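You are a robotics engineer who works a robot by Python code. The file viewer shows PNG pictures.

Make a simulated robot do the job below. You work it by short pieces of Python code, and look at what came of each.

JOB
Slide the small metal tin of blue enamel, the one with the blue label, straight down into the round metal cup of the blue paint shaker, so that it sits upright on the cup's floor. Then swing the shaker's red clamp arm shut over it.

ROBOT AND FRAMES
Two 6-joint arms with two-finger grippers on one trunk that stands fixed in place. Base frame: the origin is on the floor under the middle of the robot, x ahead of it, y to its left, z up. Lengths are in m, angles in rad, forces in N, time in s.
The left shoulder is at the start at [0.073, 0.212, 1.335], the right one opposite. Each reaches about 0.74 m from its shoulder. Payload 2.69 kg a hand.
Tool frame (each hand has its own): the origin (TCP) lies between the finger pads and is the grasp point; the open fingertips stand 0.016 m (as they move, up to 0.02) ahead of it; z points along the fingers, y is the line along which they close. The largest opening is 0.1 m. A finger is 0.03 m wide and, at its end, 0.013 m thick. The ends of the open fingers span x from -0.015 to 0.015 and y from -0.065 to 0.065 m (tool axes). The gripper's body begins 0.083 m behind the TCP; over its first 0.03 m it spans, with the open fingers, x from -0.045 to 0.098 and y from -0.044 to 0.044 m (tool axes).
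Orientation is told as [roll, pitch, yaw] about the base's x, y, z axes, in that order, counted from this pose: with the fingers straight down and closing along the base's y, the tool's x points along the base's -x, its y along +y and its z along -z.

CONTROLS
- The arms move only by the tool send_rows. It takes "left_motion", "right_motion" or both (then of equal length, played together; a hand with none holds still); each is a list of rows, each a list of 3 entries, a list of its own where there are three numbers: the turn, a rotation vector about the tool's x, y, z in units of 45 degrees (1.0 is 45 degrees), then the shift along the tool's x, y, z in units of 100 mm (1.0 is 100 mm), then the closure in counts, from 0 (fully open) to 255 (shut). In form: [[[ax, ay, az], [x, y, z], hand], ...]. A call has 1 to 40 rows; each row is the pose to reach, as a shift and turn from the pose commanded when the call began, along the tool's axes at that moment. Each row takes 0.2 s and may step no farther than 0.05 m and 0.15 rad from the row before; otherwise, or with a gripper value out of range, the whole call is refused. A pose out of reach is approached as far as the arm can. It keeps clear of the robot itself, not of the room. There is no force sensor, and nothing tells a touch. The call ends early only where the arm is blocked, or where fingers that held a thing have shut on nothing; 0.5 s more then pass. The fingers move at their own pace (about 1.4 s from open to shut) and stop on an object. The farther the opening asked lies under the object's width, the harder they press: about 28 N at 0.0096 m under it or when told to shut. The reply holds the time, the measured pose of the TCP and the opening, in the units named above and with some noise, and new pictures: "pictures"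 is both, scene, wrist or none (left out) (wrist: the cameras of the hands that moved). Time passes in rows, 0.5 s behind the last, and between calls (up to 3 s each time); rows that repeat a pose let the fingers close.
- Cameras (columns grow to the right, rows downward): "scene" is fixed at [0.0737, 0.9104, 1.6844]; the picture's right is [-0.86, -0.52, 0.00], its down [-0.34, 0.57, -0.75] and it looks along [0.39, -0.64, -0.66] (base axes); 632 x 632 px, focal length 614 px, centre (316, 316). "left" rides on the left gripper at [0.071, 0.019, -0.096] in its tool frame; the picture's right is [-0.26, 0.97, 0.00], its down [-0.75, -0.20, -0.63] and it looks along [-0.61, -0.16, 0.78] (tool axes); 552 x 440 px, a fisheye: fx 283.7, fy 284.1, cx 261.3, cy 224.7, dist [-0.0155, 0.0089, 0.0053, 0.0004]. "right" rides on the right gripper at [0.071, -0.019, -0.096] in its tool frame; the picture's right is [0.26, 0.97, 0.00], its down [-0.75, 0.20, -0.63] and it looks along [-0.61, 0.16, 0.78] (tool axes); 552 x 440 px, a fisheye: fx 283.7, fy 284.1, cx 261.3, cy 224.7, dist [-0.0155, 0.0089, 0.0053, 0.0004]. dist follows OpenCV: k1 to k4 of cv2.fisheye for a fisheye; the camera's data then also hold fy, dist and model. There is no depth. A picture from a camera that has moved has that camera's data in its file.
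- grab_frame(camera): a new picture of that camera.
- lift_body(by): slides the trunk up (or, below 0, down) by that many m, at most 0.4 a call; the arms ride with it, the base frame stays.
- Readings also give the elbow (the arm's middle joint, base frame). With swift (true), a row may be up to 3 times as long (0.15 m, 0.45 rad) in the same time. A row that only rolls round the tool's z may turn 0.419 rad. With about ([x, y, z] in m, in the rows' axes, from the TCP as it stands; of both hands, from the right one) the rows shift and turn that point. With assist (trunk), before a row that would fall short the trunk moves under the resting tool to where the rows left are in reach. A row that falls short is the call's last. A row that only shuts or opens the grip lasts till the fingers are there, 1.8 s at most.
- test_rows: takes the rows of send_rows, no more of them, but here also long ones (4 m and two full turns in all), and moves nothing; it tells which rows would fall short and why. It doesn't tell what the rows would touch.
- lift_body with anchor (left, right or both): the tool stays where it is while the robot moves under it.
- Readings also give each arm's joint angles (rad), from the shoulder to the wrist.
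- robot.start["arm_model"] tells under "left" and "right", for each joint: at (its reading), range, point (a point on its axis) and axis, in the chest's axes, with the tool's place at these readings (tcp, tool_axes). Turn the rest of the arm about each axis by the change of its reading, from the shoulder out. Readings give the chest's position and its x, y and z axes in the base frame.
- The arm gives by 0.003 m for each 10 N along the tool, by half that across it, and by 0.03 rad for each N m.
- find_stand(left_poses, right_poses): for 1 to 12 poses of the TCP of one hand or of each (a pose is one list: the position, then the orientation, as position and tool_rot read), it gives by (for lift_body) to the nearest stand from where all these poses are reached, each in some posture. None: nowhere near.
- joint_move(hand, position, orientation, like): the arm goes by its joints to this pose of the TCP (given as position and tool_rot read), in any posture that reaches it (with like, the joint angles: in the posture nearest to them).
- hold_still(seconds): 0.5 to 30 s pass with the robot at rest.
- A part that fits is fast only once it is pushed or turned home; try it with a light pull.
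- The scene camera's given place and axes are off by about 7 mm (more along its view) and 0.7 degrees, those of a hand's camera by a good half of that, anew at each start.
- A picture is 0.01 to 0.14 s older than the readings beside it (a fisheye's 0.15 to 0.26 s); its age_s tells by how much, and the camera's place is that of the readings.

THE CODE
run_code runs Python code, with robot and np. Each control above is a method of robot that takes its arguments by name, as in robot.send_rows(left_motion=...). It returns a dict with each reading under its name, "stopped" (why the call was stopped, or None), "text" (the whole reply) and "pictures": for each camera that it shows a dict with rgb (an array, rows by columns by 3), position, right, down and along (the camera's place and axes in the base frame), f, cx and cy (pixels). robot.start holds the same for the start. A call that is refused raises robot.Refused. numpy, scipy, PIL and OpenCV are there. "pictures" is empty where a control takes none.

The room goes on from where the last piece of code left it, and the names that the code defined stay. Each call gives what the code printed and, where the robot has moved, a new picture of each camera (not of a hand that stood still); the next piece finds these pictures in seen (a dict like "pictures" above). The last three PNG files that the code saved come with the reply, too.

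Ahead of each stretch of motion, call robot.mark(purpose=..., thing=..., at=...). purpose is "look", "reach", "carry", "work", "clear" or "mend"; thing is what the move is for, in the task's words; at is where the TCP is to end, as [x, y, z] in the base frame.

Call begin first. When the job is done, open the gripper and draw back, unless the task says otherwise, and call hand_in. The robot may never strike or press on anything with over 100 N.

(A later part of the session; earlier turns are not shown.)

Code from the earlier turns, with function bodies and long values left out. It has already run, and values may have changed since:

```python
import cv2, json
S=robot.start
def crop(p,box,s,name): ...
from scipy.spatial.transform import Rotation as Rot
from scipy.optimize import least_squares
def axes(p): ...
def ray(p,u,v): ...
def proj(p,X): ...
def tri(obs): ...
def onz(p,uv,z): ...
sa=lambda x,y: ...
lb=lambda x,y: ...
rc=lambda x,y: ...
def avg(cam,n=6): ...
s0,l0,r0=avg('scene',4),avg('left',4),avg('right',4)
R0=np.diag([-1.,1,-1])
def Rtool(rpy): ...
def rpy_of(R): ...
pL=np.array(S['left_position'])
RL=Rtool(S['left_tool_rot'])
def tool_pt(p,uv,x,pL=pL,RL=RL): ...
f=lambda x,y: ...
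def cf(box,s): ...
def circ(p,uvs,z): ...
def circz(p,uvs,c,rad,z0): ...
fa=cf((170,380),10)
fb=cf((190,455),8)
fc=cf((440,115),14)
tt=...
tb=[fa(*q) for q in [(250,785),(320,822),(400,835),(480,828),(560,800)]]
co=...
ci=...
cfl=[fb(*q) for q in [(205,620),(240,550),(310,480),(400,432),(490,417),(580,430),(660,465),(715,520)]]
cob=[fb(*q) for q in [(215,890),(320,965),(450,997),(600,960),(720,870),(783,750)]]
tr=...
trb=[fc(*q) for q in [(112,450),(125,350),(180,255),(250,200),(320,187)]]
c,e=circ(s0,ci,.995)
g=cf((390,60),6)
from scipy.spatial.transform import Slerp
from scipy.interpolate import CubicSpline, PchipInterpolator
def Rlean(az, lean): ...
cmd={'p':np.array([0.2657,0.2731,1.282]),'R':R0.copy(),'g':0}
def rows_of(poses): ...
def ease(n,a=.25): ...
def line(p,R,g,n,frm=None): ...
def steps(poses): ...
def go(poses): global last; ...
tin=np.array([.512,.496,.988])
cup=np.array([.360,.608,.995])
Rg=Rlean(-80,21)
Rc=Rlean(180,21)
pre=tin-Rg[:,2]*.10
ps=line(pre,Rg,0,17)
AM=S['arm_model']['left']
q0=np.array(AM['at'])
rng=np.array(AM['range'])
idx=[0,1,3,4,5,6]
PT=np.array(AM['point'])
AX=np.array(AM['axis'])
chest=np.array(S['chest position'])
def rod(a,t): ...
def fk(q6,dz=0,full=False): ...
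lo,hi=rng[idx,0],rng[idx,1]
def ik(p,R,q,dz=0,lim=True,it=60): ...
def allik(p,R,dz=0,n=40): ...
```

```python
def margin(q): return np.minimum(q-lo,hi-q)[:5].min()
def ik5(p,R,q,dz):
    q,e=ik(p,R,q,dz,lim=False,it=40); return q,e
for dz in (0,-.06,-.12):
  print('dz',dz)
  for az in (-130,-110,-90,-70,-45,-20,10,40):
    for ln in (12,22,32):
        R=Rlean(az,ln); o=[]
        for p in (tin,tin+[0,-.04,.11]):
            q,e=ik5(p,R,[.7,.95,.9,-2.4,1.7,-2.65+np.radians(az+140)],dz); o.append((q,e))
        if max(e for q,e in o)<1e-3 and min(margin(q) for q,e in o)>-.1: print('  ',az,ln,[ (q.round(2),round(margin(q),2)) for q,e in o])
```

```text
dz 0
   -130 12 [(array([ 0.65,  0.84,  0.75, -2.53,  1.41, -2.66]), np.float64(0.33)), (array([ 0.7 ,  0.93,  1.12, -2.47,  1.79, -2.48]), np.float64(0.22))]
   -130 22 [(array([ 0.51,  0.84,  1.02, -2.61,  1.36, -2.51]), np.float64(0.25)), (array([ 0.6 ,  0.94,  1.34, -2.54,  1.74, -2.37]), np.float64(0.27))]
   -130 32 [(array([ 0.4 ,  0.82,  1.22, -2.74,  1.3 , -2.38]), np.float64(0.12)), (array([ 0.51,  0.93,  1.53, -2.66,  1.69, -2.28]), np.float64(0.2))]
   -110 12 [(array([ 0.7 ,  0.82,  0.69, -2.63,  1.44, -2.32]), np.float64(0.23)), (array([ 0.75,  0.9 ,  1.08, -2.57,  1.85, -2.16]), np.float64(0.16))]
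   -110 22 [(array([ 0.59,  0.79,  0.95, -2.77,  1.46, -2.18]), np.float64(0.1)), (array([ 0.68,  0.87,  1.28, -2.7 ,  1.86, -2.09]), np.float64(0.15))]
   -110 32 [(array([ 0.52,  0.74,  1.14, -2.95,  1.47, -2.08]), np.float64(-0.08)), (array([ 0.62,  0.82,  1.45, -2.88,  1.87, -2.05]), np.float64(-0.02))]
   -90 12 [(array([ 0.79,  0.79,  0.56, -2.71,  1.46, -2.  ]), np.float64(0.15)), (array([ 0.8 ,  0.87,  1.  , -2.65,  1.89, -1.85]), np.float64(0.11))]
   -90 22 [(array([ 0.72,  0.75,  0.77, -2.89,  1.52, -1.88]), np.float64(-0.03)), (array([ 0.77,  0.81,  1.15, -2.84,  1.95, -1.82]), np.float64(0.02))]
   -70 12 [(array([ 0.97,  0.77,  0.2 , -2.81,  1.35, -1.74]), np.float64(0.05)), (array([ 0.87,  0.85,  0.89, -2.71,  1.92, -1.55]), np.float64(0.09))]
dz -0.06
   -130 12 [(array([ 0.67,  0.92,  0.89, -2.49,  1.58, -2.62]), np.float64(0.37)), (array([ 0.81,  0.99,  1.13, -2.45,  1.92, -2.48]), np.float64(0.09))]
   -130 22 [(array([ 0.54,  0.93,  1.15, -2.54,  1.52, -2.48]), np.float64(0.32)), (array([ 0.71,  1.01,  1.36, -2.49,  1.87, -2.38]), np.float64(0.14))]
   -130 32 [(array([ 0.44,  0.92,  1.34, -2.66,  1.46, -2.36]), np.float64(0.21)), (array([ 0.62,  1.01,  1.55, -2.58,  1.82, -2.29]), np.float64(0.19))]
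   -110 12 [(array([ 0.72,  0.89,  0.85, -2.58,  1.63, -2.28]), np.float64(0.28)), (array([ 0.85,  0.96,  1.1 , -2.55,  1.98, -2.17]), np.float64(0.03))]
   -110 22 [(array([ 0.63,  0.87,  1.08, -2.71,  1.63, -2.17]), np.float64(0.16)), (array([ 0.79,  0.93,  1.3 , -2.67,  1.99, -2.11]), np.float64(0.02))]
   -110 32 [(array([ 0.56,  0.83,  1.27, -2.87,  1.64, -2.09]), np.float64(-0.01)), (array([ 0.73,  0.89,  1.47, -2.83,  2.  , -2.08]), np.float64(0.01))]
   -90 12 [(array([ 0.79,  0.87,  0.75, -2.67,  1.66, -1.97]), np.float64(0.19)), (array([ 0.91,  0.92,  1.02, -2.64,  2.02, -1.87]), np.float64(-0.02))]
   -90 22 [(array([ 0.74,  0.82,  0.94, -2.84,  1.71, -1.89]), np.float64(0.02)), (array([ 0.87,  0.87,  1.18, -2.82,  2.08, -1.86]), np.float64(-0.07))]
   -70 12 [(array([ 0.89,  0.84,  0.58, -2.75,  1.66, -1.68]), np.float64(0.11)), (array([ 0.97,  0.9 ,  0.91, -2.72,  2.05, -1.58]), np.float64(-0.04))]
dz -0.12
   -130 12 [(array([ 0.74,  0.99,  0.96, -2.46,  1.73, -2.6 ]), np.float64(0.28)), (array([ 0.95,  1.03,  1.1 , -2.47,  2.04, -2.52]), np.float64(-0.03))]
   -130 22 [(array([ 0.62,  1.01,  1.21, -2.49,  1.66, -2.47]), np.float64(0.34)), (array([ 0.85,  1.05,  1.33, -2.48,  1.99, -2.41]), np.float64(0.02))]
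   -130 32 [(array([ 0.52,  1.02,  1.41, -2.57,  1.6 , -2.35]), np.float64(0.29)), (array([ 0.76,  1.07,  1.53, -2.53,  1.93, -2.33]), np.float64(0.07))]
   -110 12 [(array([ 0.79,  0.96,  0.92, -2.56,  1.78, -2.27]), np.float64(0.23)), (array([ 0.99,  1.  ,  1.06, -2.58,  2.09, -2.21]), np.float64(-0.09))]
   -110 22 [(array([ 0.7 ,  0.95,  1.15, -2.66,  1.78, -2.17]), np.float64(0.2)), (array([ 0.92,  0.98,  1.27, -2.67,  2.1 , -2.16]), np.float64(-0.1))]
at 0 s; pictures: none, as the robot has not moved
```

```python
from scipy.spatial import cKDTree
ang=np.radians(-43); U=np.array([np.cos(ang),np.sin(ang),0]); V=np.array([-U[1],U[0],0]); Z=np.array([0,0,1.])
def boxpts(lo_,hi_,d=.005):
    g=np.meshgrid(*[np.linspace(a,b,max(2,int((b-a)/d)+1)) for a,b in zip(lo_,hi_)]); return np.c_[g[0].ravel(),g[1].ravel(),g[2].ravel()]
def gpts(w):
    o=[boxpts([-.027,-.046,-.125],[.027,.046,-.083]),boxpts([-.047,-.018,-.125],[0,.018,-.083]),boxpts([.055,-.002,-.125],[.1,.042,-.083]),boxpts([0,0,-.14],[.08,.025,-.11])]
    c=boxpts([-.04,-.04,-.245],[.04,.04,-.125]);o.append(c[np.hypot(c[:,0],c[:,1])<.038])
    for z in np.linspace(-.085,.018,22):
        y=.024+(w/2-.024)*(z+.085)/.085
        for sg in(1,-1):
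            b=boxpts([-.015,y,z],[.015,y+.013+.009*(.018-z)/.1,z+1e-4]); o.append(b*[1,sg,1])
    return np.vstack(o)
hinge=np.array([.396,.569,1.025]);tip=np.array([.463,.512,1.137])
def armpts(hinge,tip):
    d=tip-hinge;L=np.linalg.norm(d);d/=L;n=np.cross(d,V)
    if n[2]<0:n=-n
    b=boxpts([0,-.009,-.004],[L,.009,.004],.003);c=boxpts([.035,-.021,0],[.08,.021,.012],.003)
    return hinge+np.vstack([b,c])@np.array([d,V,n])
TA=cKDTree(armpts(hinge,tip)); TH=cKDTree(np.array([cup[0],cup[1],0])+boxpts([-.075,.064,.91],[.075,.17,1.078])@np.array([U,V,Z]))
G=gpts(.1);G2=gpts(.088)
def clr(p,R,G=G):
    X=p+G@R.T; return round(TA.query(X)[0].min(),3),round(TH.query(X)[0].min(),3)
for az in (-130,-110,-95,-80,-60,-45):
    for ln in (12,17,22):
        R=Rlean(az,ln); o=[]
        for p in (tin,tin-R[:,2]*.1):
            q,e=ik5(p,R,[.8,.5,.9,.1,-1.7,1.58+np.radians(az+80)],0); o.append((q.round(2),round(margin(q),2),round(e,4)))
        print(az,ln,min(clr(tin-R[:,2]*d,R) for d in (0,.02,.04,.06,.08,.1)),*o)
print()
for az in (-95,-160,-170,-180,-190):
    for ln in (12,17,22):
        R=Rlean(az,ln); o=[]
        for p in (cup+Z*.022,cup+Z*.11):
            q,e=ik5(p,R,[-0.16,1.32,1.47,1.4,-1.03,-.17+np.radians(az+180)],0); o.append((q.round(2),round(margin(q),2),round(e,4)))
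        print(az,ln,np.min([clr(cup+Z*d,R,G2) for d in (.022,.04,.06,.08,.1)],0),*o)
```

```text
-130 12 (np.float64(0.0), np.float64(0.056)) (array([ 0.61,  0.63,  1.04,  0.43, -1.57,  0.73]), np.float64(0.44), np.float64(0.0)) (array([ 0.61,  0.76,  1.42,  0.58, -1.92,  0.88]), np.float64(0.09), np.float64(0.0))
-130 17 (np.float64(0.001), np.float64(0.054)) (array([ 0.54,  0.61,  1.16,  0.36, -1.54,  0.78]), np.float64(0.47), np.float64(0.0)) (array([ 0.53,  0.73,  1.56,  0.5 , -1.91,  0.93]), np.float64(0.1), np.float64(0.0))
-130 22 (np.float64(0.001), np.float64(0.054)) (array([ 0.49,  0.59,  1.24,  0.28, -1.5 ,  0.82]), np.float64(0.51), np.float64(0.0)) (array([ 0.47,  0.69,  1.67,  0.41, -1.89,  0.95]), np.float64(0.12), np.float64(0.0))
-110 12 (np.float64(0.003), np.float64(0.071)) (array([ 0.67,  0.6 ,  0.95,  0.35, -1.59,  1.06]), np.float64(0.42), np.float64(0.0)) (array([ 0.69,  0.69,  1.32,  0.45, -1.96,  1.17]), np.float64(0.05), np.float64(0.0))
-110 17 (np.float64(0.008), np.float64(0.072)) (array([ 0.62,  0.57,  1.04,  0.26, -1.58,  1.1 ]), np.float64(0.43), np.float64(0.0)) (array([ 0.64,  0.64,  1.42,  0.34, -1.97,  1.19]), np.float64(0.04), np.float64(0.0))
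-110 22 (np.float64(0.019), np.float64(0.072)) (array([ 0.58,  0.54,  1.1 ,  0.15, -1.56,  1.13]), np.float64(0.45), np.float64(0.0)) (array([ 0.6 ,  0.58,  1.49,  0.21, -1.96,  1.19]), np.float64(0.04), np.float64(0.0))
-95 12 (np.float64(0.009), np.float64(0.097)) (array([ 0.73,  0.59,  0.83,  0.3 , -1.59,  1.3 ]), np.float64(0.42), np.float64(0.0)) (array([ 0.75,  0.66,  1.2 ,  0.38, -1.96,  1.39]), np.float64(0.04), np.float64(0.0))
-95 17 (np.float64(0.02), np.float64(0.089)) (array([ 0.7 ,  0.55,  0.9 ,  0.2 , -1.59,  1.33]), np.float64(0.42), np.float64(0.0)) (array([ 0.72,  0.6 ,  1.26,  0.25, -1.98,  1.39]), np.float64(0.03), np.float64(0.0))
-95 22 (np.float64(0.031), np.float64(0.089)) (array([ 0.67,  0.51,  0.94,  0.09, -1.58,  1.36]), np.float64(0.43), np.float64(0.0)) (array([ 0.7 ,  0.53,  1.31,  0.11, -1.97,  1.39]), np.float64(0.03), np.float64(0.0))
-80 12 (np.float64(0.02), np.float64(0.094)) (array([ 0.81,  0.57,  0.68,  0.27, -1.56,  1.52]), np.float64(0.44), np.float64(0.0)) (array([ 0.83,  0.63,  1.05,  0.33, -1.95,  1.6 ]), np.float64(0.06), np.float64(0.0))
-80 17 (np.float64(0.029), np.float64(0.096)) (array([ 0.8 ,  0.54,  0.7 ,  0.16, -1.57,  1.56]), np.float64(0.44), np.float64(0.0)) (array([ 0.83,  0.57,  1.07,  0.19, -1.96,  1.6 ]), np.float64(0.05), np.float64(0.0))
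-80 22 (np.float64(0.038), np.float64(0.097)) (array([ 0.79,  0.5 ,  0.71,  0.05, -1.56,  1.59]), np.float64(0.45), np.float64(0.0)) (array([ 0.82,  0.51,  1.07,  0.06, -1.95,  1.6 ]), np.float64(0.06), np.float64(0.0))
-60 12 (np.float64(0.022), np.float64(0.098)) (array([ 0.99,  0.57,  0.3 ,  0.23, -1.45,  1.8 ]), np.float64(0.27), np.float64(0.008)) (array([ 0.97,  0.62,  0.77,  0.28, -1.88,  1.87]), np.float64(0.12), np.float64(0.0))
-60 17 (np.float64(0.033), np.float64(0.099)) (array([ 0.99,  0.53,  0.3 ,  0.14, -1.46,  1.84]), np.float64(0.27), np.float64(0.01)) (array([ 1.01,  0.56,  0.68,  0.15, -1.85,  1.87]), np.float64(0.15), np.float64(0.0))
-60 22 (np.float64(0.043), np.float64(0.108)) (array([ 0.99,  0.5 ,  0.3 ,  0.04, -1.48,  1.87]), np.float64(0.27), np.float64(0.0128)) (array([ 1.06,  0.5 ,  0.55,  0.03, -1.8 ,  1.88]), np.float64(0.21), np.float64(0.0))
-45 12 (np.float64(0.026), np.float64(0.094)) (array([ 1.  ,  0.57,  0.3 ,  0.25, -1.51,  2.04]), np.float64(0.27), np.float64(0.0196)) (array([ 1.2 ,  0.61,  0.26,  0.21, -1.67,  2.03]), np.float64(0.23), np.float64(0.0001))
-45 17 (np.float64(0.037), np.float64(0.095)) (array([ 1.  ,  0.54,  0.3 ,  0.16, -1.54,  2.06]), np.float64(0.27), np.float64(0.0257)) (array([ 1.18,  0.56,  0.3 ,  0.13, -1.72,  2.06]), np.float64(0.27), np.float64(0.0146))
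-45 22 (np.float64(0.048), np.float64(0.094)) (array([ 1.  ,  0.51,  0.3 ,  0.08, -1.58,  2.09]), np.float64(0.27), np.float64(0.0322)) (array([ 1.18,  0.52,  0.3 ,  0.04, -1.75,  2.08]), np.float64(0.25), np.float64(0.0247))

-95 12 [0.009 0.012] (array([ 0.14,  1.08,  1.42,  0.86, -1.6 ,  1.38]), np.float64(0.41), np.float64(0.0)) (array([ 0.14,  1.33,  1.56,  1.12, -1.69,  1.49]), np.float64(0.32), np.float64(0.0))
-95 17 [0.007 0.011] (array([ 0.11,  1.05,  1.49,  0.75, -1.6 ,  1.43]), np.float64(0.41), np.float64(0.0)) (array([ 0.1 ,  1.31,  1.64,  1.02, -1.68,  1.55]), np.float64(0.33), np.float64(0.0))
-95 22 [0.005 0.01 ] (array([ 0.09,  1.01,  1.54,  0.63, -1.6 ,  1.46]), np.float64(0.41), np.float64(0.0)) (array([ 0.08,  1.29,  1.7 ,  0.91, -1.7 ,  1.59]), np.float64(0.31), np.float64(0.0))
-160 12 [0.001 0.02 ] (array([-0.01,  1.22,  1.45,  1.18, -1.32,  0.24]), np.float64(0.69), np.float64(0.0)) (array([-0.09,  1.54,  1.56,  1.47, -1.29,  0.32]), np.float64(0.72), np.float64(0.0))
-160 17 [0.001 0.019] (array([-0.11,  1.26,  1.53,  1.18, -1.16,  0.3 ]), np.float64(0.84), np.float64(0.0)) (array([-0.28,  1.66,  1.64,  1.54, -1.02,  0.38]), np.float64(0.87), np.float64(0.0))
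-160 22 [0.001 0.018] (array([-0.21,  1.29,  1.59,  1.16, -1.01,  0.36]), np.float64(0.92), np.float64(0.0)) (array([-0.56,  1.87,  1.7 ,  1.65, -0.64,  0.44]), np.float64(0.59), np.float64(0.0))
-170 12 [0.003 0.013] (array([-0.  ,  1.23,  1.41,  1.23, -1.31,  0.03]), np.float64(0.7), np.float64(0.0)) (array([-0.08,  1.54,  1.53,  1.52, -1.29,  0.11]), np.float64(0.72), np.float64(0.0))
-170 17 [0.002 0.012] (array([-0.11,  1.28,  1.49,  1.27, -1.15,  0.07]), np.float64(0.86), np.float64(0.0)) (array([-0.26,  1.66,  1.59,  1.62, -1.03,  0.13]), np.float64(0.89), np.float64(0.0))
-170 22 [0.001 0.011] (array([-0.21,  1.31,  1.54,  1.29, -0.99,  0.1 ]), np.float64(0.95), np.float64(0.0)) (array([-0.49,  1.82,  1.64,  1.77, -0.7 ,  0.13]), np.float64(0.66), np.float64(0.0))
-180 12 [0.011 0.007] (array([ 0.02,  1.24,  1.37,  1.28, -1.32, -0.19]), np.float64(0.69), np.float64(0.0)) (array([-0.05,  1.53,  1.49,  1.55, -1.31, -0.1 ]), np.float64(0.7), np.float64(0.0))
-180 17 [0.01  0.006] (array([-0.08,  1.28,  1.43,  1.35, -1.16, -0.17]), np.float64(0.85), np.float64(0.0)) (array([-0.22,  1.63,  1.53,  1.68, -1.07, -0.11]), np.float64(0.93), np.float64(0.0))
-180 22 [0.009 0.005] (array([-0.18,  1.32,  1.48,  1.41, -1.  , -0.17]), np.float64(0.98), np.float64(0.0)) (array([-0.4 ,  1.75,  1.57,  1.84, -0.81, -0.16]), np.float64(0.76), np.float64(0.0))
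-190 12 [0.02  0.003] (array([ 0.05,  1.23,  1.32,  1.32, -1.34, -0.4 ]), np.float64(0.67), np.float64(0.0)) (array([-0.01,  1.51,  1.44,  1.58, -1.35, -0.32]), np.float64(0.66), np.float64(0.0))
-190 17 [0.019 0.003] (array([-0.04,  1.28,  1.36,  1.41, -1.2 , -0.41]), np.float64(0.81), np.float64(0.0)) (array([-0.15,  1.6 ,  1.47,  1.72, -1.15, -0.35]), np.float64(0.86), np.float64(0.0))
-190 22 [0.018 0.002] (array([-0.12,  1.32,  1.39,  1.51, -1.06, -0.44]), np.float64(0.95), np.float64(0.0)) (array([-0.29,  1.68,  1.49,  1.88, -0.95, -0.42]), np.float64(0.86), np.float64(0.0))
at 0 s; pictures: none, as the robot has not moved
```

```python
Rg=Rlean(-85,16)
for pre in (tin-Rg[:,2]*.10, np.array([.51,.44,1.075]),np.array([.50,.41,1.07])):
    qp,e=ik5(pre,Rg,[.8,.5,.9,.1,-1.7,1.5],0); print(pre,qp,e,margin(qp))
    qs=q0[idx]
    for t in np.linspace(0,1,11):
        p,R,J,A=fk(qs+(qp-qs)*t,0,True)
        d=pre-cmd['p'];s_=np.clip((p-cmd['p'])@d/(d@d),0,1)
        print('  ',round(t,1),p,R[:,2].round(2),clr(p,R),round(np.linalg.norm(p-cmd['p']-s_*d),3))
```

```text
[0.5144 0.4685 1.0841] [ 0.7932  0.5917  1.1325  0.2381 -1.9658  1.5306] 7.940284707505459e-07 0.04131501765644097
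   0.0 [0.2659 0.2734 1.282 ] [ 0.  0. -1.] (np.float64(0.27), np.float64(0.367)) 0.0
   0.1 [0.3504 0.2268 1.3315] [ 0.36 -0.39 -0.85] (np.float64(0.291), np.float64(0.4)) 0.108
   0.2 [0.4207 0.2204 1.421 ] [ 0.65 -0.61 -0.46] (np.float64(0.353), np.float64(0.466)) 0.215
   0.3 [0.4695 0.2679 1.5163] [ 0.82 -0.57  0.  ] (np.float64(0.372), np.float64(0.472)) 0.31
   0.4 [0.4985 0.3624 1.5797] [ 0.88 -0.29  0.36] (np.float64(0.362), np.float64(0.444)) 0.386
   0.5 [0.5158 0.4785 1.5844] [0.86 0.12 0.49] (np.float64(0.325), np.float64(0.406)) 0.428
   0.6 [0.5292 0.5809 1.5238] [0.79 0.5  0.35] (np.float64(0.288), np.float64(0.36)) 0.423
   0.7 [0.5411 0.6378 1.4128] [0.68 0.73 0.  ] (np.float64(0.211), np.float64(0.254)) 0.364
   0.8 [0.5474 0.6326 1.2814] [ 0.52  0.74 -0.42] (np.float64(0.09), np.float64(0.159)) 0.259
   0.9 [0.5402 0.5689 1.1632] [ 0.29  0.55 -0.78] (np.float64(0.048), np.float64(0.059)) 0.13
   1.0 [0.5144 0.4685 1.0841] [-0.02  0.27 -0.96] (np.float64(0.037), np.float64(0.121)) 0.0
[0.51  0.44  1.075] [ 0.7495  0.5286  1.241   0.2053 -2.023   1.5831] 7.44724712691624e-07 -0.015845997126355815
   0.0 [0.2659 0.2734 1.282 ] [ 0.  0. -1.] (np.float64(0.27), np.float64(0.367)) 0.0
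   0.1 [0.3485 0.225  1.3283] [ 0.35 -0.4  -0.85] (np.float64(0.292), np.float64(0.401)) 0.106
   0.2 [0.4179 0.2159 1.4145] [ 0.64 -0.62 -0.46] (np.float64(0.354), np.float64(0.464)) 0.21
   0.3 [0.4674 0.2603 1.5065] [ 0.81 -0.58 -0.  ] (np.float64(0.367), np.float64(0.467)) 0.302
   0.4 [0.4986 0.3514 1.5671] [ 0.88 -0.31  0.36] (np.float64(0.353), np.float64(0.436)) 0.375
   0.5 [0.5187 0.4637 1.5696] [0.87 0.1  0.49] (np.float64(0.316), np.float64(0.398)) 0.417
   0.6 [0.5343 0.562  1.5077] [0.81 0.48 0.34] (np.float64(0.277), np.float64(0.349)) 0.415
   0.7 [0.5467 0.6148 1.3966] [ 0.7   0.71 -0.01] (np.float64(0.188), np.float64(0.238)) 0.359
   0.8 [0.5512 0.6061 1.2665] [ 0.54  0.72 -0.44] (np.float64(0.074), np.float64(0.152)) 0.257
   0.9 [0.5404 0.5404 1.1508] [ 0.3   0.54 -0.79] (np.float64(0.021), np.float64(0.062)) 0.129
   1.0 [0.51  0.44  1.075] [-0.02  0.27 -0.96] (np.float64(0.062), np.float64(0.149)) 0.0
[0.5  0.41 1.07] [ 0.7026  0.4614  1.3709  0.165  -2.1005  1.6299] 2.104202047405972e-08 -0.0934120509710672
   0.0 [0.2659 0.2734 1.282 ] [ 0.  0. -1.] (np.float64(0.27), np.float64(0.367)) 0.0
   0.1 [0.3463 0.2227 1.3248] [ 0.34 -0.4  -0.85] (np.float64(0.293), np.float64(0.401)) 0.104
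   0.2 [0.4145 0.2104 1.4076] [ 0.62 -0.63 -0.46] (np.float64(0.355), np.float64(0.462)) 0.205
   0.3 [0.4641 0.2512 1.4966] [ 0.8 -0.6 -0. ] (np.float64(0.362), np.float64(0.464)) 0.293
   0.4 [0.4969 0.3385 1.5545] [ 0.87 -0.33  0.36] (np.float64(0.345), np.float64(0.429)) 0.363
   0.5 [0.5191 0.4468 1.5551] [0.87 0.08 0.48] (np.float64(0.306), np.float64(0.392)) 0.404
   0.6 [0.5361 0.5407 1.4923] [0.82 0.47 0.33] (np.float64(0.263), np.float64(0.34)) 0.404
   0.7 [0.5482 0.5893 1.3816] [ 0.72  0.69 -0.02] (np.float64(0.168), np.float64(0.224)) 0.352
   0.8 [0.5502 0.5771 1.2535] [ 0.56  0.7  -0.44] (np.float64(0.063), np.float64(0.155)) 0.253
   0.9 [0.5352 0.5096 1.1413] [ 0.31  0.52 -0.79] (np.float64(0.001), np.float64(0.072)) 0.127
   1.0 [0.5  0.41 1.07] [-0.02  0.27 -0.96] (np.float64(0.081), np.float64(0.18)) 0.0
at 0 s; pictures: none, as the robot has not moved
```

```python
import time
AXn=[AX[i]/np.linalg.norm(AX[i]) for i in idx]
def fkb(Q):
    n=len(Q);R=np.tile(np.eye(3),(n,1,1));t=np.zeros((n,3));J=[];A=[]
    for k,i in enumerate(idx):
        a=AXn[k];J.append(R@PT[i]+t+chest);A.append(R@a)
        K=np.array([[0,-a[2],a[1]],[a[2],0,-a[0]],[-a[1],a[0],0]]);th=(Q[:,k]-q0[i])[:,None,None]
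        Ri=np.eye(3)+np.sin(th)*K+(1-np.cos(th))*(K@K)
        t=t+np.einsum('nij,nj->ni',R,PT[i]-Ri@PT[i]);R=R@Ri
    p=R@np.array(AM['tcp'])+t+chest;Rt=R@np.array(AM['tool_axes']).T
    J=np.stack(J,1);A=np.stack(A,1)
    Jm=np.concatenate([np.cross(A,p[:,None]-J),A],2)
    return p,Rt,np.linalg.det(Jm),J
pre=tin-Rg[:,2]*.10
qp,e=ik5(pre,Rg,[.8,.5,.9,.1,-1.7,1.5],0)
qq,e=ik5(tin+[-.01,-.04,.09],Rlean(-100,16),[.8,.85,1.1,-2.7,1.9,-2],0)
print(fkb(np.array([qs,qp,qq,[-0.08,1.28,1.43,1.35,-1.16,-0.17],[-0.22,1.63,1.53,1.68,-1.07,-0.11],[0.6,0.89,1.49,0.75,-1.99,0.88],[-0.17,1.43,1.44,1.35,-1.25,0.66]]))[2])
for qe in (qp,qq):
    Q=qs+(qe-qs)*np.linspace(0,1,21)[:,None]; p,R,d,J=fkb(Q); print(d)
print(np.c_[p,R[:,:,2]])
```

```text
[ 0.0062  0.0192 -0.0234  0.0117  0.0059  0.0149  0.0093]
[ 0.0062  0.0058  0.005   0.004   0.0028  0.0017  0.0007  0.     -0.0001
  0.0004  0.0016  0.0034  0.0058  0.0086  0.0115  0.0143  0.0168  0.0187
  0.0198  0.02    0.0192]
[ 0.0062  0.0057  0.005   0.0042  0.0031  0.0019  0.0004 -0.0012 -0.003
 -0.0049 -0.007  -0.0091 -0.0113 -0.0134 -0.0155 -0.0175 -0.0193 -0.0208
 -0.022  -0.0229 -0.0234]
[[ 0.2659  0.2734  1.282   0.0001  0.0001 -1.    ]
 [ 0.285   0.2906  1.2845  0.0731  0.0109 -0.9973]
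 [ 0.304   0.3082  1.2866  0.1422  0.023  -0.9896]
 [ 0.3225  0.3263  1.2881  0.2061  0.0367 -0.9779]
 [ 0.3405  0.3446  1.2887  0.2633  0.0522 -0.9633]
 [ 0.3577  0.3631  1.2881  0.313   0.0696 -0.9472]
 [ 0.3741  0.3814  1.2861  0.3542  0.0887 -0.9309]
 [ 0.3896  0.3994  1.2824  0.3866  0.1093 -0.9157]
 [ 0.4041  0.4168  1.2767  0.4097  0.1307 -0.9028]
 [ 0.4176  0.4331  1.269   0.4235  0.1524 -0.893 ]
 [ 0.4302  0.4481  1.259   0.428   0.1736 -0.887 ]
 [ 0.4418  0.4612  1.2469  0.4233  0.1936 -0.8851]
 [ 0.4525  0.4723  1.2327  0.4099  0.2117 -0.8872]
 [ 0.4622  0.4809  1.2166  0.3881  0.2274 -0.8931]
 [ 0.471   0.4867  1.1988  0.3584  0.2402 -0.9021]
 [ 0.4788  0.4895  1.1796  0.3212  0.2502 -0.9133]
 [ 0.4856  0.4891  1.1595  0.2773  0.2575 -0.9256]
 [ 0.4914  0.4855  1.1388  0.2272  0.2624 -0.9378]
 [ 0.4961  0.4787  1.118   0.1717  0.2657 -0.9487]
 [ 0.4997  0.4688  1.0976  0.1116  0.2683 -0.9568]
 [ 0.502   0.456   1.078   0.0479  0.2714 -0.9613]]
at 0 s; pictures: none, as the robot has not moved
```

```python
def optpath(qa,qb,N=24,dmin=.002,wr=.12,wq=.05,init=None):
    Q0=qa+(qb-qa)*np.linspace(0,1,N+1)[:,None] if init is None else init
    def res(x):
        Q=np.vstack([qa,x.reshape(-1,6),qb]);p,R,d,J=fkb(Q)
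        dc=np.min([np.linalg.norm(p-R[:,:,2]*b-tip,axis=1) for b in (0,.05,.1)],0)
        need=np.minimum(.13,.06+np.linalg.norm(p-p[-1],axis=1)*.6)
        return np.r_[np.diff(p,axis=0).ravel(),wr*np.diff(R,axis=0).ravel()/1.414,wq*np.diff(Q,axis=0).ravel(),.1*np.diff(Q,2,axis=0).ravel(),
            200*np.maximum(0,dmin-d),np.maximum(0,lo+.04-Q).ravel(),np.maximum(0,Q-hi+.04).ravel(),2*np.maximum(0,need-dc)]
    r=least_squares(res,Q0[1:-1].ravel(),max_nfev=60)
    return np.vstack([qa,r.x.reshape(-1,6),qb]),r.cost
t0=time.time()
for dmin in (.001,.002):
    Q,c=optpath(qs,qp,dmin=dmin); p,R,d,J=fkb(Q)
    print(dmin,c,time.time()-t0,'len',np.linalg.norm(np.diff(p,axis=0),axis=1).sum(),'rot',sum(Rot.from_matrix(a.T@b).magnitude() for a,b in zip(R,R[1:])))
    for i in range(0,len(Q),2): print(Q[i].round(2),p[i].round(3),R[i,:,2].round(2),round(d[i],4),*clr(p[i],R[i]))
```

```text
0.001 0.023633223130846873 2.4988958835601807 len 0.39588965964595946 rot 7.510703291788414
[ 0.15  2.36  2.2  -0.82  1.27 -2.65] [0.266 0.273 1.282] [ 0.  0. -1.] 0.0062 0.27 0.367
[-0.16  2.25  1.98 -0.6   1.23 -2.43] [0.3   0.276 1.261] [-0.12 -0.33 -0.94] 0.0074 0.267 0.36
[-0.4   2.13  1.86 -0.32  1.12 -2.21] [0.334 0.281 1.241] [-0.04 -0.63 -0.77] 0.0067 0.22 0.325
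[-0.59  2.01  1.88 -0.02  0.91 -2.  ] [0.368 0.289 1.222] [ 0.2  -0.8  -0.57] 0.0045 0.175 0.277
[-0.65  1.85  2.05  0.27  0.56 -1.79] [0.399 0.302 1.206] [ 0.51 -0.75 -0.43] 0.0019 0.151 0.25
[-0.54  1.5   2.25  0.44  0.05 -1.55] [0.421 0.322 1.191] [ 0.78 -0.54 -0.33] 0.001 0.13 0.24
[-0.38  1.1   2.31  0.36 -0.35 -1.21] [0.439 0.344 1.175] [ 0.92 -0.3  -0.27] 0.0029 0.112 0.214
[-0.23  0.77  2.31  0.18 -0.72 -0.81] [0.457 0.367 1.159] [ 0.96 -0.04 -0.27] 0.0053 0.09 0.18
[-0.05  0.54  2.26 -0.   -1.07 -0.39] [0.475 0.39  1.141] [ 0.91  0.21 -0.36] 0.0081 0.081 0.174
[ 0.16  0.44  2.12 -0.13 -1.42  0.05] [0.489 0.413 1.124] [ 0.75  0.41 -0.52] 0.0118 0.031 0.136
[ 0.37  0.44  1.89 -0.14 -1.72  0.54] [0.5   0.435 1.11 ] [ 0.5   0.51 -0.7 ] 0.0164 0.019 0.11
[ 0.58  0.5   1.55 -0.01 -1.91  1.04] [0.51  0.454 1.096] [ 0.21  0.47 -0.86] 0.0201 0.023 0.1
[ 0.79  0.59  1.13  0.24 -1.97  1.53] [0.514 0.469 1.084] [-0.02  0.27 -0.96] 0.0192 0.037 0.121
0.002 0.028524712753879484 5.302744150161743 len 0.3984646815459966 rot 7.58222463610607
[ 0.15  2.36  2.2  -0.82  1.27 -2.65] [0.266 0.273 1.282] [ 0.  0. -1.] 0.0062 0.27 0.367
[-0.2   2.33  1.91 -0.58  1.26 -2.44] [0.307 0.29  1.265] [-0.15 -0.26 -0.95] 0.0089 0.257 0.351
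[-0.49  2.3   1.71 -0.26  1.23 -2.23] [0.348 0.308 1.248] [-0.11 -0.54 -0.84] 0.0101 0.209 0.315
[-0.71  2.26  1.63  0.09  1.13 -1.98] [0.389 0.327 1.231] [ 0.1  -0.71 -0.69] 0.0094 0.158 0.262
[-0.76  2.14  1.76  0.38  0.82 -1.72] [0.427 0.349 1.213] [ 0.43 -0.7  -0.57] 0.0054 0.112 0.223
[-0.4   1.37  2.17  0.51 -0.16 -1.57] [0.457 0.377 1.187] [ 0.88 -0.34 -0.33] 0.0019 0.073 0.187
[-0.13  0.86  2.27  0.29 -0.82 -1.27] [0.479 0.38  1.166] [ 0.94 -0.03 -0.34] 0.0061 0.09 0.19
[ 0.03  0.6   2.23  0.07 -1.15 -0.87] [0.49  0.395 1.151] [ 0.89  0.21 -0.4 ] 0.0087 0.081 0.176
[ 0.18  0.46  2.12 -0.11 -1.4  -0.43] [0.499 0.411 1.136] [ 0.77  0.39 -0.5 ] 0.0118 0.072 0.172
[ 0.34  0.42  1.95 -0.19 -1.63  0.04] [0.504 0.429 1.122] [ 0.59  0.51 -0.63] 0.0155 0.026 0.124
[ 0.49  0.45  1.72 -0.15 -1.82  0.54] [0.509 0.444 1.109] [ 0.36  0.54 -0.76] 0.0191 0.017 0.105
[ 0.65  0.51  1.44  0.01 -1.94  1.04] [0.513 0.458 1.096] [ 0.14  0.46 -0.88] 0.0208 0.021 0.099
[ 0.79  0.59  1.13  0.24 -1.97  1.53] [0.514 0.469 1.084] [-0.02  0.27 -0.96] 0.0192 0.037 0.121
at 0 s; pictures: none, as the robot has not moved
```

```python
def forearm(q):
    p,R,J,A=fk(q,0,True); a=-A[3]/np.linalg.norm(A[3]); e=J[3]+a*((J[4]-J[3])@a)
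    return np.vstack([np.linspace(J[3]-a*.06,e,30),np.linspace(e,J[4],8)])
def fclr(q): return round(TA.query(forearm(q))[0].min()-.042,3)
for az in (-100,-90,-80):
    for ln in (12,15,18):
        R=Rlean(az,ln); o=[]
        for p in (tin,tin-R[:,2]*.09):
            q,e=ik5(p,R,[.79,.79,.7,-2.7,1.5,-2+np.radians(az+90)],0); o.append((q.round(2),float(round(margin(q),2)),float(round(e,4)),float(fclr(q))))
        print(az,ln,*min(clr(tin-R[:,2]*d,R) for d in (0,.02,.04,.06,.08,.1)),*o)
print()
for az in (-100,-95,-90,-85,-80):
    for ln in (12,15,18):
        R=Rlean(az,ln); o=[]
        for p in (cup+Z*.022,cup+Z*.11):
            q,e=ik5(p,R,[.1,1.2,.9,-1.9,1.5,-2.5],0); o.append((q.round(2),float(round(margin(q),2)),float(round(e,4))))
        print(az,ln,np.min([clr(cup+Z*d,R,G2) for d in (.022,.04,.06,.08,.1)],0),*o)
im=s0['rgb'].copy()
for uv in proj(s0,forearm(qs)): cv2.circle(im,tuple(uv.round().astype(int)),2,(0,255,0),-1)
X=forearm(qs)[29]; cv2.circle(im,tuple(proj(s0,X)[0].round().astype(int)),int(.042*614/((X-s0['position'])@s0['along'])),(0,255,0),1)
crop({'rgb':im},(370,0,632,200),4,'a.png')
```

```text
-100 12 0.007 0.083 (array([ 0.74,  0.81,  0.63, -2.67,  1.45, -2.16]), 0.19, 0.0, 0.018) (array([ 0.75,  0.9 ,  0.96, -2.6 ,  1.78, -2.05]), 0.23, 0.0, 0.095)
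-100 15 0.012 0.083 (array([ 0.71,  0.8 ,  0.72, -2.71,  1.47, -2.11]), 0.15, 0.0, 0.02) (array([ 0.72,  0.88,  1.04, -2.65,  1.8 , -2.01]), 0.21, 0.0, 0.096)
-100 18 0.018 0.083 (array([ 0.68,  0.79,  0.79, -2.76,  1.48, -2.07]), 0.1, 0.0, 0.023) (array([ 0.69,  0.86,  1.12, -2.7 ,  1.81, -1.98]), 0.17, 0.0, 0.097)
-90 12 0.013 0.093 (array([ 0.79,  0.79,  0.56, -2.71,  1.46, -2.  ]), 0.15, 0.0, 0.021) (array([ 0.79,  0.88,  0.89, -2.66,  1.79, -1.91]), 0.21, 0.0, 0.095)
-90 15 0.019 0.094 (array([ 0.76,  0.78,  0.63, -2.76,  1.48, -1.96]), 0.1, 0.0, 0.024) (array([ 0.77,  0.85,  0.96, -2.71,  1.81, -1.88]), 0.15, 0.0, 0.096)
-90 18 0.026 0.094 (array([ 0.74,  0.77,  0.7 , -2.81,  1.5 , -1.92]), 0.05, 0.0, 0.027) (array([ 0.76,  0.83,  1.03, -2.76,  1.83, -1.85]), 0.1, 0.0, 0.098)
-80 12 0.02 0.094 (array([ 0.85,  0.78,  0.44, -2.75,  1.44, -1.86]), 0.11, 0.0, 0.024) (array([ 0.85,  0.86,  0.8 , -2.7 ,  1.79, -1.77]), 0.16, 0.0, 0.097)
-80 15 0.025 0.1 (array([ 0.83,  0.77,  0.51, -2.81,  1.46, -1.82]), 0.06, 0.0, 0.027) (array([ 0.84,  0.83,  0.86, -2.76,  1.81, -1.74]), 0.1, 0.0, 0.098)
-80 18 0.03 0.104 (array([ 0.82,  0.75,  0.57, -2.86,  1.49, -1.78]), -0.0, 0.0, 0.032) (array([ 0.83,  0.81,  0.91, -2.83,  1.84, -1.72]), 0.04, 0.0, 0.1)

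-100 12 [0.005 0.015] (array([ 0.18,  1.23,  0.99, -2.11,  1.41, -2.22]), 0.6, 0.0) (array([ 0.2 ,  1.42,  1.08, -1.96,  1.55, -2.18]), 0.46, 0.0)
-100 15 [0.005 0.015] (array([ 0.15,  1.24,  1.05, -2.15,  1.39, -2.16]), 0.62, 0.0) (array([ 0.16,  1.43,  1.14, -1.98,  1.52, -2.12]), 0.49, 0.0)
-100 18 [0.004 0.014] (array([ 0.12,  1.24,  1.12, -2.19,  1.37, -2.1 ]), 0.64, 0.0) (array([ 0.13,  1.44,  1.21, -2.01,  1.49, -2.07]), 0.51, 0.0)
-95 12 [0.009 0.012] (array([ 0.2 ,  1.22,  0.98, -2.13,  1.43, -2.14]), 0.58, 0.0) (array([ 0.22,  1.41,  1.07, -1.99,  1.58, -2.1 ]), 0.43, 0.0)
-95 15 [0.008 0.011] (array([ 0.17,  1.23,  1.04, -2.17,  1.41, -2.08]), 0.59, 0.0) (array([ 0.19,  1.42,  1.13, -2.02,  1.56, -2.05]), 0.45, 0.0)
-95 18 [0.006 0.011] (array([ 0.15,  1.23,  1.1 , -2.22,  1.41, -2.03]), 0.6, 0.0) (array([ 0.17,  1.42,  1.19, -2.05,  1.54, -1.99]), 0.47, 0.0)
-90 12 [0.011 0.009] (array([ 0.22,  1.22,  0.96, -2.16,  1.45, -2.06]), 0.56, 0.0) (array([ 0.24,  1.4 ,  1.06, -2.02,  1.6 , -2.02]), 0.4, 0.0)
-90 15 [0.009 0.008] (array([ 0.2 ,  1.22,  1.03, -2.2 ,  1.44, -2.  ]), 0.56, 0.0) (array([ 0.22,  1.4 ,  1.12, -2.05,  1.59, -1.97]), 0.42, 0.0)
-90 18 [0.007 0.008] (array([ 0.18,  1.21,  1.09, -2.25,  1.44, -1.95]), 0.57, 0.0) (array([ 0.2 ,  1.41,  1.18, -2.09,  1.58, -1.92]), 0.42, 0.0)
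-85 12 [0.013 0.007] (array([ 0.24,  1.21,  0.95, -2.18,  1.47, -1.98]), 0.54, 0.0) (array([ 0.27,  1.38,  1.04, -2.05,  1.63, -1.94]), 0.38, 0.0)
-85 15 [0.011 0.006] (array([ 0.22,  1.21,  1.01, -2.23,  1.47, -1.93]), 0.54, 0.0) (array([ 0.25,  1.39,  1.1 , -2.08,  1.63, -1.9 ]), 0.38, 0.0)
-85 18 [0.009 0.005] (array([ 0.21,  1.2 ,  1.06, -2.28,  1.47, -1.88]), 0.53, 0.0) (array([ 0.24,  1.39,  1.16, -2.13,  1.62, -1.85]), 0.38, 0.0)
-80 12 [0.016 0.005] (array([ 0.26,  1.2 ,  0.93, -2.2 ,  1.49, -1.9 ]), 0.52, 0.0) (array([ 0.29,  1.37,  1.03, -2.08,  1.66, -1.87]), 0.35, 0.0)
-80 15 [0.014 0.004] (array([ 0.24,  1.2 ,  0.99, -2.25,  1.5 , -1.85]), 0.51, 0.0) (array([ 0.28,  1.37,  1.08, -2.12,  1.66, -1.83]), 0.35, 0.0)
-80 18 [0.011 0.003] (array([ 0.23,  1.19,  1.04, -2.31,  1.51, -1.81]), 0.5, 0.0) (array([ 0.27,  1.37,  1.14, -2.16,  1.66, -1.79]), 0.34, 0.0)
at 0 s; pictures: a.png
```

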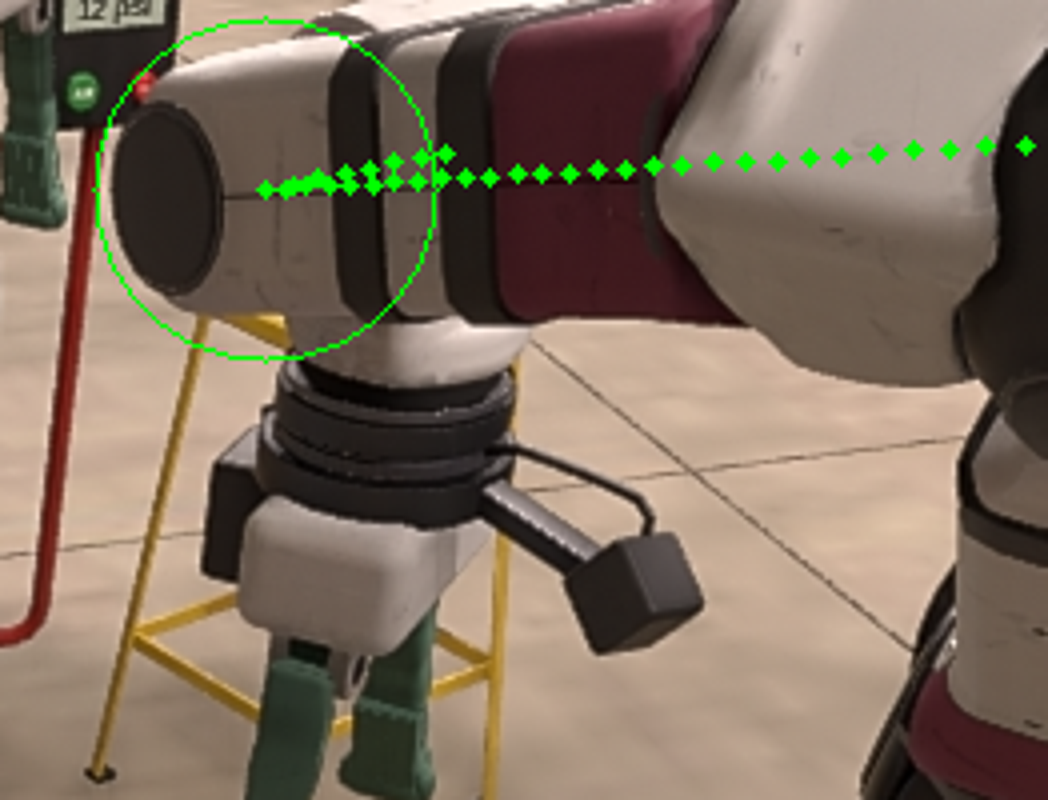

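```python
Rg=Rlean(-87,14)
pre=tin+[.002,-.045,.10]
qq,e=ik5(pre,Rg,[.8,.85,1.1,-2.7,1.9,-2],0);print(qq,e)
for wq in (.3,.1,.04):
    Q,c=optpath(qs,qq,N=24,dmin=-1,wq=wq); p,R,d,J=fkb(Q)
    print(wq,'len',np.linalg.norm(np.diff(p,axis=0),axis=1).sum(),'rot',sum(Rot.from_matrix(a.T@b).magnitude() for a,b in zip(R,R[1:])))
    for i in range(0,len(Q),3): print(Q[i].round(2),p[i].round(3),R[i,:,2].round(2),round(d[i],4),*clr(p[i],R[i]))
    Qs=CubicSpline(np.linspace(0,1,25),Q)(ease(20,.2)); p,R,d,J=fkb(Qs)
    ps=[(a,Rot.from_matrix(b).as_matrix(),0) for a,b in zip(p,R)]; print(steps(ps))
    print(robot.test_rows(left_motion=rows_of(ps+[(tin,Rg,0),(pre,Rg,0),(np.array([.36,.47,1.10]),Rg,0),(cup+Z*.11,Rg,0),(cup+Z*.022,Rg,0)]))['text'])
```

```text
[ 0.7987  0.8331  1.0133 -2.7092  1.8928 -1.7892] 1.3461515026661392e-08
0.3 len 0.37431322418573676 rot 1.8142942928400636
[ 0.15  2.36  2.2  -0.82  1.27 -2.65] [0.266 0.273 1.282] [ 0.  0. -1.] 0.0062 0.27 0.367
[ 0.19  2.1   2.1  -1.02  1.36 -2.53] [0.301 0.305 1.271] [ 0.11 -0.06 -0.99] 0.0038 0.225 0.323
[ 0.25  1.85  1.98 -1.23  1.45 -2.41] [0.338 0.334 1.253] [ 0.2  -0.09 -0.98] 0.0002 0.179 0.278
[ 0.32  1.61  1.86 -1.43  1.55 -2.3 ] [0.378 0.358 1.229] [ 0.27 -0.11 -0.96] -0.0046 0.134 0.235
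[ 0.4   1.4   1.73 -1.65  1.64 -2.2 ] [0.418 0.377 1.201] [ 0.31 -0.1  -0.95] -0.01 0.095 0.199
[ 0.49  1.2   1.59 -1.88  1.73 -2.09] [0.456 0.388 1.171] [ 0.31 -0.07 -0.95] -0.0156 0.072 0.176
[ 0.59  1.06  1.41 -2.14  1.8  -1.99] [0.486 0.412 1.14 ] [ 0.25  0.02 -0.97] -0.0203 0.056 0.153
[ 0.69  0.94  1.22 -2.42  1.86 -1.89] [0.505 0.435 1.112] [ 0.14  0.13 -0.98] -0.0229 0.047 0.14
[ 0.8   0.83  1.01 -2.71  1.89 -1.79] [0.514 0.451 1.088] [-0.01  0.24 -0.97] -0.0226 0.05 0.137
(np.float64(0.026052532626394787), 0.1445681713151703)
left hand would fall short: row 13, 14, 15, 16, 17, 18, 19, 20, 21, 22, 23, 24, 25 (row 13: joint 2 at its end (1 is at the shoulder); short by 0.012 m and 0.052 rad; another posture of the arm reaches the last pose; with assist the robot looks for a place from which the rows are in reach)
0.1 len 0.36385115494032305 rot 1.7439767442912277
[ 0.15  2.36  2.2  -0.82  1.27 -2.65] [0.266 0.273 1.282] [ 0.  0. -1.] 0.0062 0.27 0.367
[ 0.17  2.07  2.12 -1.02  1.35 -2.47] [0.294 0.301 1.26 ] [ 0.07 -0.08 -0.99] 0.0035 0.229 0.325
[ 0.22  1.81  2.03 -1.23  1.47 -2.32] [0.324 0.325 1.236] [ 0.14 -0.12 -0.98] -0.0003 0.19 0.285
[ 0.29  1.57  1.92 -1.43  1.6  -2.19] [0.356 0.346 1.209] [ 0.19 -0.12 -0.97] -0.0047 0.154 0.248
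[ 0.37  1.37  1.8  -1.65  1.72 -2.08] [0.391 0.365 1.183] [ 0.21 -0.09 -0.97] -0.0096 0.124 0.216
[ 0.46  1.19  1.66 -1.88  1.84 -1.99] [0.425 0.381 1.156] [ 0.2  -0.04 -0.98] -0.0146 0.101 0.192
[ 0.56  1.05  1.49 -2.14  1.91 -1.92] [0.459 0.401 1.131] [ 0.16  0.04 -0.99] -0.0193 0.079 0.171
[ 0.67  0.94  1.27 -2.42  1.93 -1.86] [0.489 0.427 1.109] [ 0.08  0.13 -0.99] -0.0224 0.058 0.151
[ 0.8   0.83  1.01 -2.71  1.89 -1.79] [0.514 0.451 1.088] [-0.01  0.24 -0.97] -0.0226 0.05 0.137
(np.float64(0.02387299949246869), 0.13250909191025706)
left hand would fall short: row 13, 14, 15, 16, 17, 18, 19, 20, 21, 22, 23, 24, 25 (row 13: joint 2 at its end (1 is at the shoulder); short by 0.013 m and 0.052 rad; another posture of the arm reaches the last pose; with assist the robot looks for a place from which the rows are in reach)
0.04 len 0.36337536445651186 rot 1.7133021936973427
[ 0.15  2.36  2.2  -0.82  1.27 -2.65] [0.266 0.273 1.282] [ 0.  0. -1.] 0.0062 0.27 0.367
[ 0.18  2.06  2.14 -1.05  1.35 -2.41] [0.293 0.299 1.258] [ 0.09 -0.07 -0.99] 0.0032 0.231 0.326
[ 0.25  1.78  2.07 -1.28  1.49 -2.21] [0.322 0.323 1.232] [ 0.16 -0.09 -0.98] -0.0007 0.194 0.288
[ 0.33  1.53  1.98 -1.5   1.66 -2.06] [0.354 0.343 1.206] [ 0.2  -0.07 -0.98] -0.0051 0.161 0.253
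[ 0.41  1.33  1.86 -1.74  1.81 -1.96] [0.388 0.362 1.18 ] [ 0.2  -0.02 -0.98] -0.0098 0.132 0.223
[ 0.48  1.16  1.72 -1.97  1.91 -1.89] [0.422 0.38  1.154] [ 0.18  0.04 -0.98] -0.0145 0.106 0.197
[ 0.56  1.02  1.54 -2.22  1.96 -1.86] [0.455 0.4   1.13 ] [ 0.14  0.1  -0.98] -0.0189 0.084 0.175
[ 0.66  0.92  1.31 -2.46  1.96 -1.83] [0.486 0.426 1.108] [ 0.07  0.17 -0.98] -0.0222 0.061 0.153
[ 0.8   0.83  1.01 -2.71  1.89 -1.79] [0.514 0.451 1.088] [-0.01  0.24 -0.97] -0.0226 0.05 0.137
(np.float64(0.023201825998691143), 0.11592552061132491)
left hand would fall short: row 12, 13, 14, 15, 16, 17, 18, 19, 20, 21, 22, 23, 24, 25 (row 12: joint 2 at its end (1 is at the shoulder); short by 0.004 m and 0.017 rad; another posture of the arm reaches the last pose; with assist the robot looks for a place from which the rows are in reach)
at 0 s; pictures: scene
```

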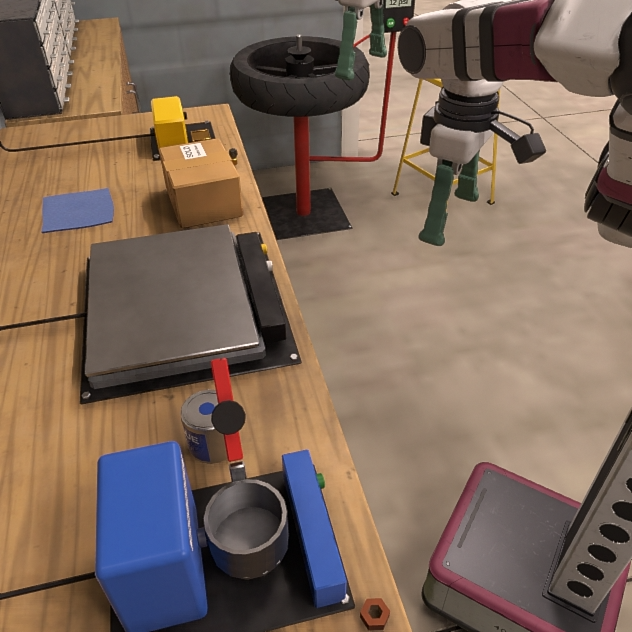

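```python
p1=np.array([.455,.395,1.135]);R1=Rlean(-100,11)
q1,e=ik5(p1,R1,[.56,1.02,1.54,-2.3,1.9,-1.9],0);print(q1,e,margin(q1))
for t in np.linspace(0,1,11):
    q=qs+(q1-qs)*t;p,R=fk(q);print(p.round(3),R[:,2].round(2),*clr(p,R),fclr(q))
print(rpy_of(R1))
```

```text
[ 0.6554  0.935   1.5153 -2.3965  2.1483 -1.7056] 9.991790628492804e-08 -0.14117996531826327
[0.266 0.273 1.282] [ 0.  0. -1.] 0.27 0.367 0.383
[0.288 0.303 1.282] [ 0.08  0.03 -1.  ] 0.242 0.338 0.374
[0.311 0.332 1.279] [ 0.16  0.05 -0.99] 0.214 0.309 0.361
[0.334 0.359 1.272] [ 0.22  0.08 -0.97] 0.188 0.281 0.345
[0.356 0.383 1.262] [ 0.26  0.11 -0.96] 0.164 0.254 0.326
[0.377 0.404 1.247] [ 0.27  0.14 -0.95] 0.139 0.228 0.301
[0.397 0.418 1.229] [ 0.27  0.16 -0.95] 0.114 0.204 0.272
[0.415 0.425 1.207] [ 0.24  0.18 -0.95] 0.093 0.185 0.239
[0.431 0.424 1.183] [ 0.19  0.19 -0.96] 0.079 0.175 0.206
[0.445 0.414 1.159] [ 0.12  0.19 -0.97] 0.081 0.177 0.174
[0.455 0.395 1.135] [ 0.03  0.19 -0.98] 0.099 0.194 0.149
[ 0.     -0.192   1.3963]
at 0 s; pictures: none, as the robot has not moved
```

```python
q1=np.array([.50,1.08,1.60,-2.05,1.85,-1.95]);p1,R1=fk(q1);R1=Rot.from_matrix(R1).as_matrix()
mc=min(clr(*fk(qs+(q1-qs)*t))[0] for t in np.linspace(0,1,21));print(p1,R1[:,2],mc)
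assert mc>.06
robot.mark(purpose='reach',thing='small metal tin of blue enamel',at=tin.tolist())
last=robot.joint_move(hand='left',position=p1.tolist(),orientation=rpy_of(R1).tolist(),like=[q1[0],q1[1],0,*q1[2:]])
print(last['text'])
cmd['p'],cmd['R']=p1,R1
```

```text
[0.4499 0.3824 1.1347] [ 0.2111 -0.0003 -0.9775] 0.082
time: 2.8
left_position: [0.4497, 0.3824, 1.1336]
left_tool_rot: [-0.185, -0.112, 1.027]
left_gripper_width: 0.1002
left_joint angles: [0.499, 1.077, 0.0, 1.597, -2.054, 1.845, -1.955]
left_elbow: [0.1991, 0.4532, 1.239]
right_position: [0.5264, 0.0179, 1.3429]
right_tool_rot: [0.0, 0.001, 0.0]
right_gripper_width: 0.0997
right_joint angles: [1.967, 0.096, 0.0, 0.141, -2.728, 2.007, -2.756]
right_elbow: [0.3364, -0.1078, 1.4701]
trunk travel left (down, up): [-0.892, 0.048]
chest position: [-0.0008, 0.0007, 1.334]
chest axes: [[1.0, -0.0001, 0.0], [0.0001, 1.0, -0.0002], [0.0, 0.0002, 1.0]]
at 3 s; pictures: scene, left
```

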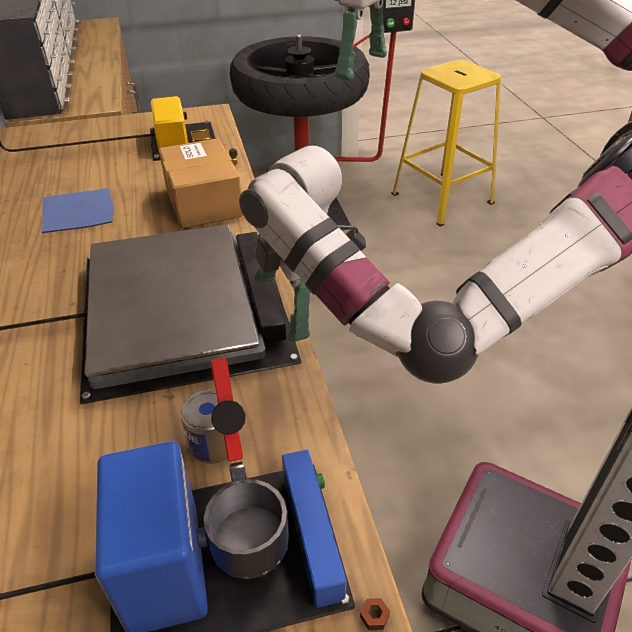

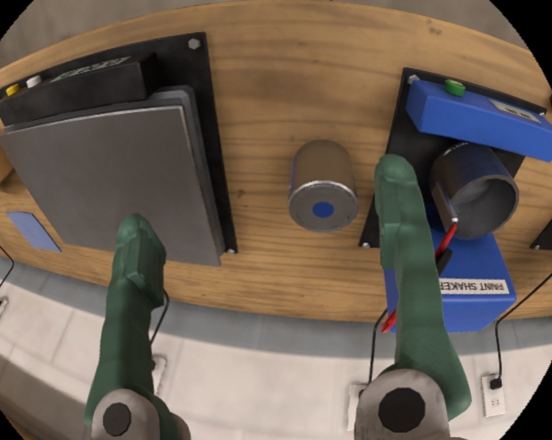

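```python
l1=avg('left',4); T1=(np.array(last['left_position']),Rtool(last['left_tool_rot']))
print(l1['position'])
crop(l1,(270,120,390,260),8,'a.png')
crop(l1,(372,55,552,205),6,'b.png')
crop(l1,(372,165,552,345),6,'c.png')
```

```text
[0.3776 0.3331 1.2163]
at 3 s; pictures: a.png, b.png, c.png
```

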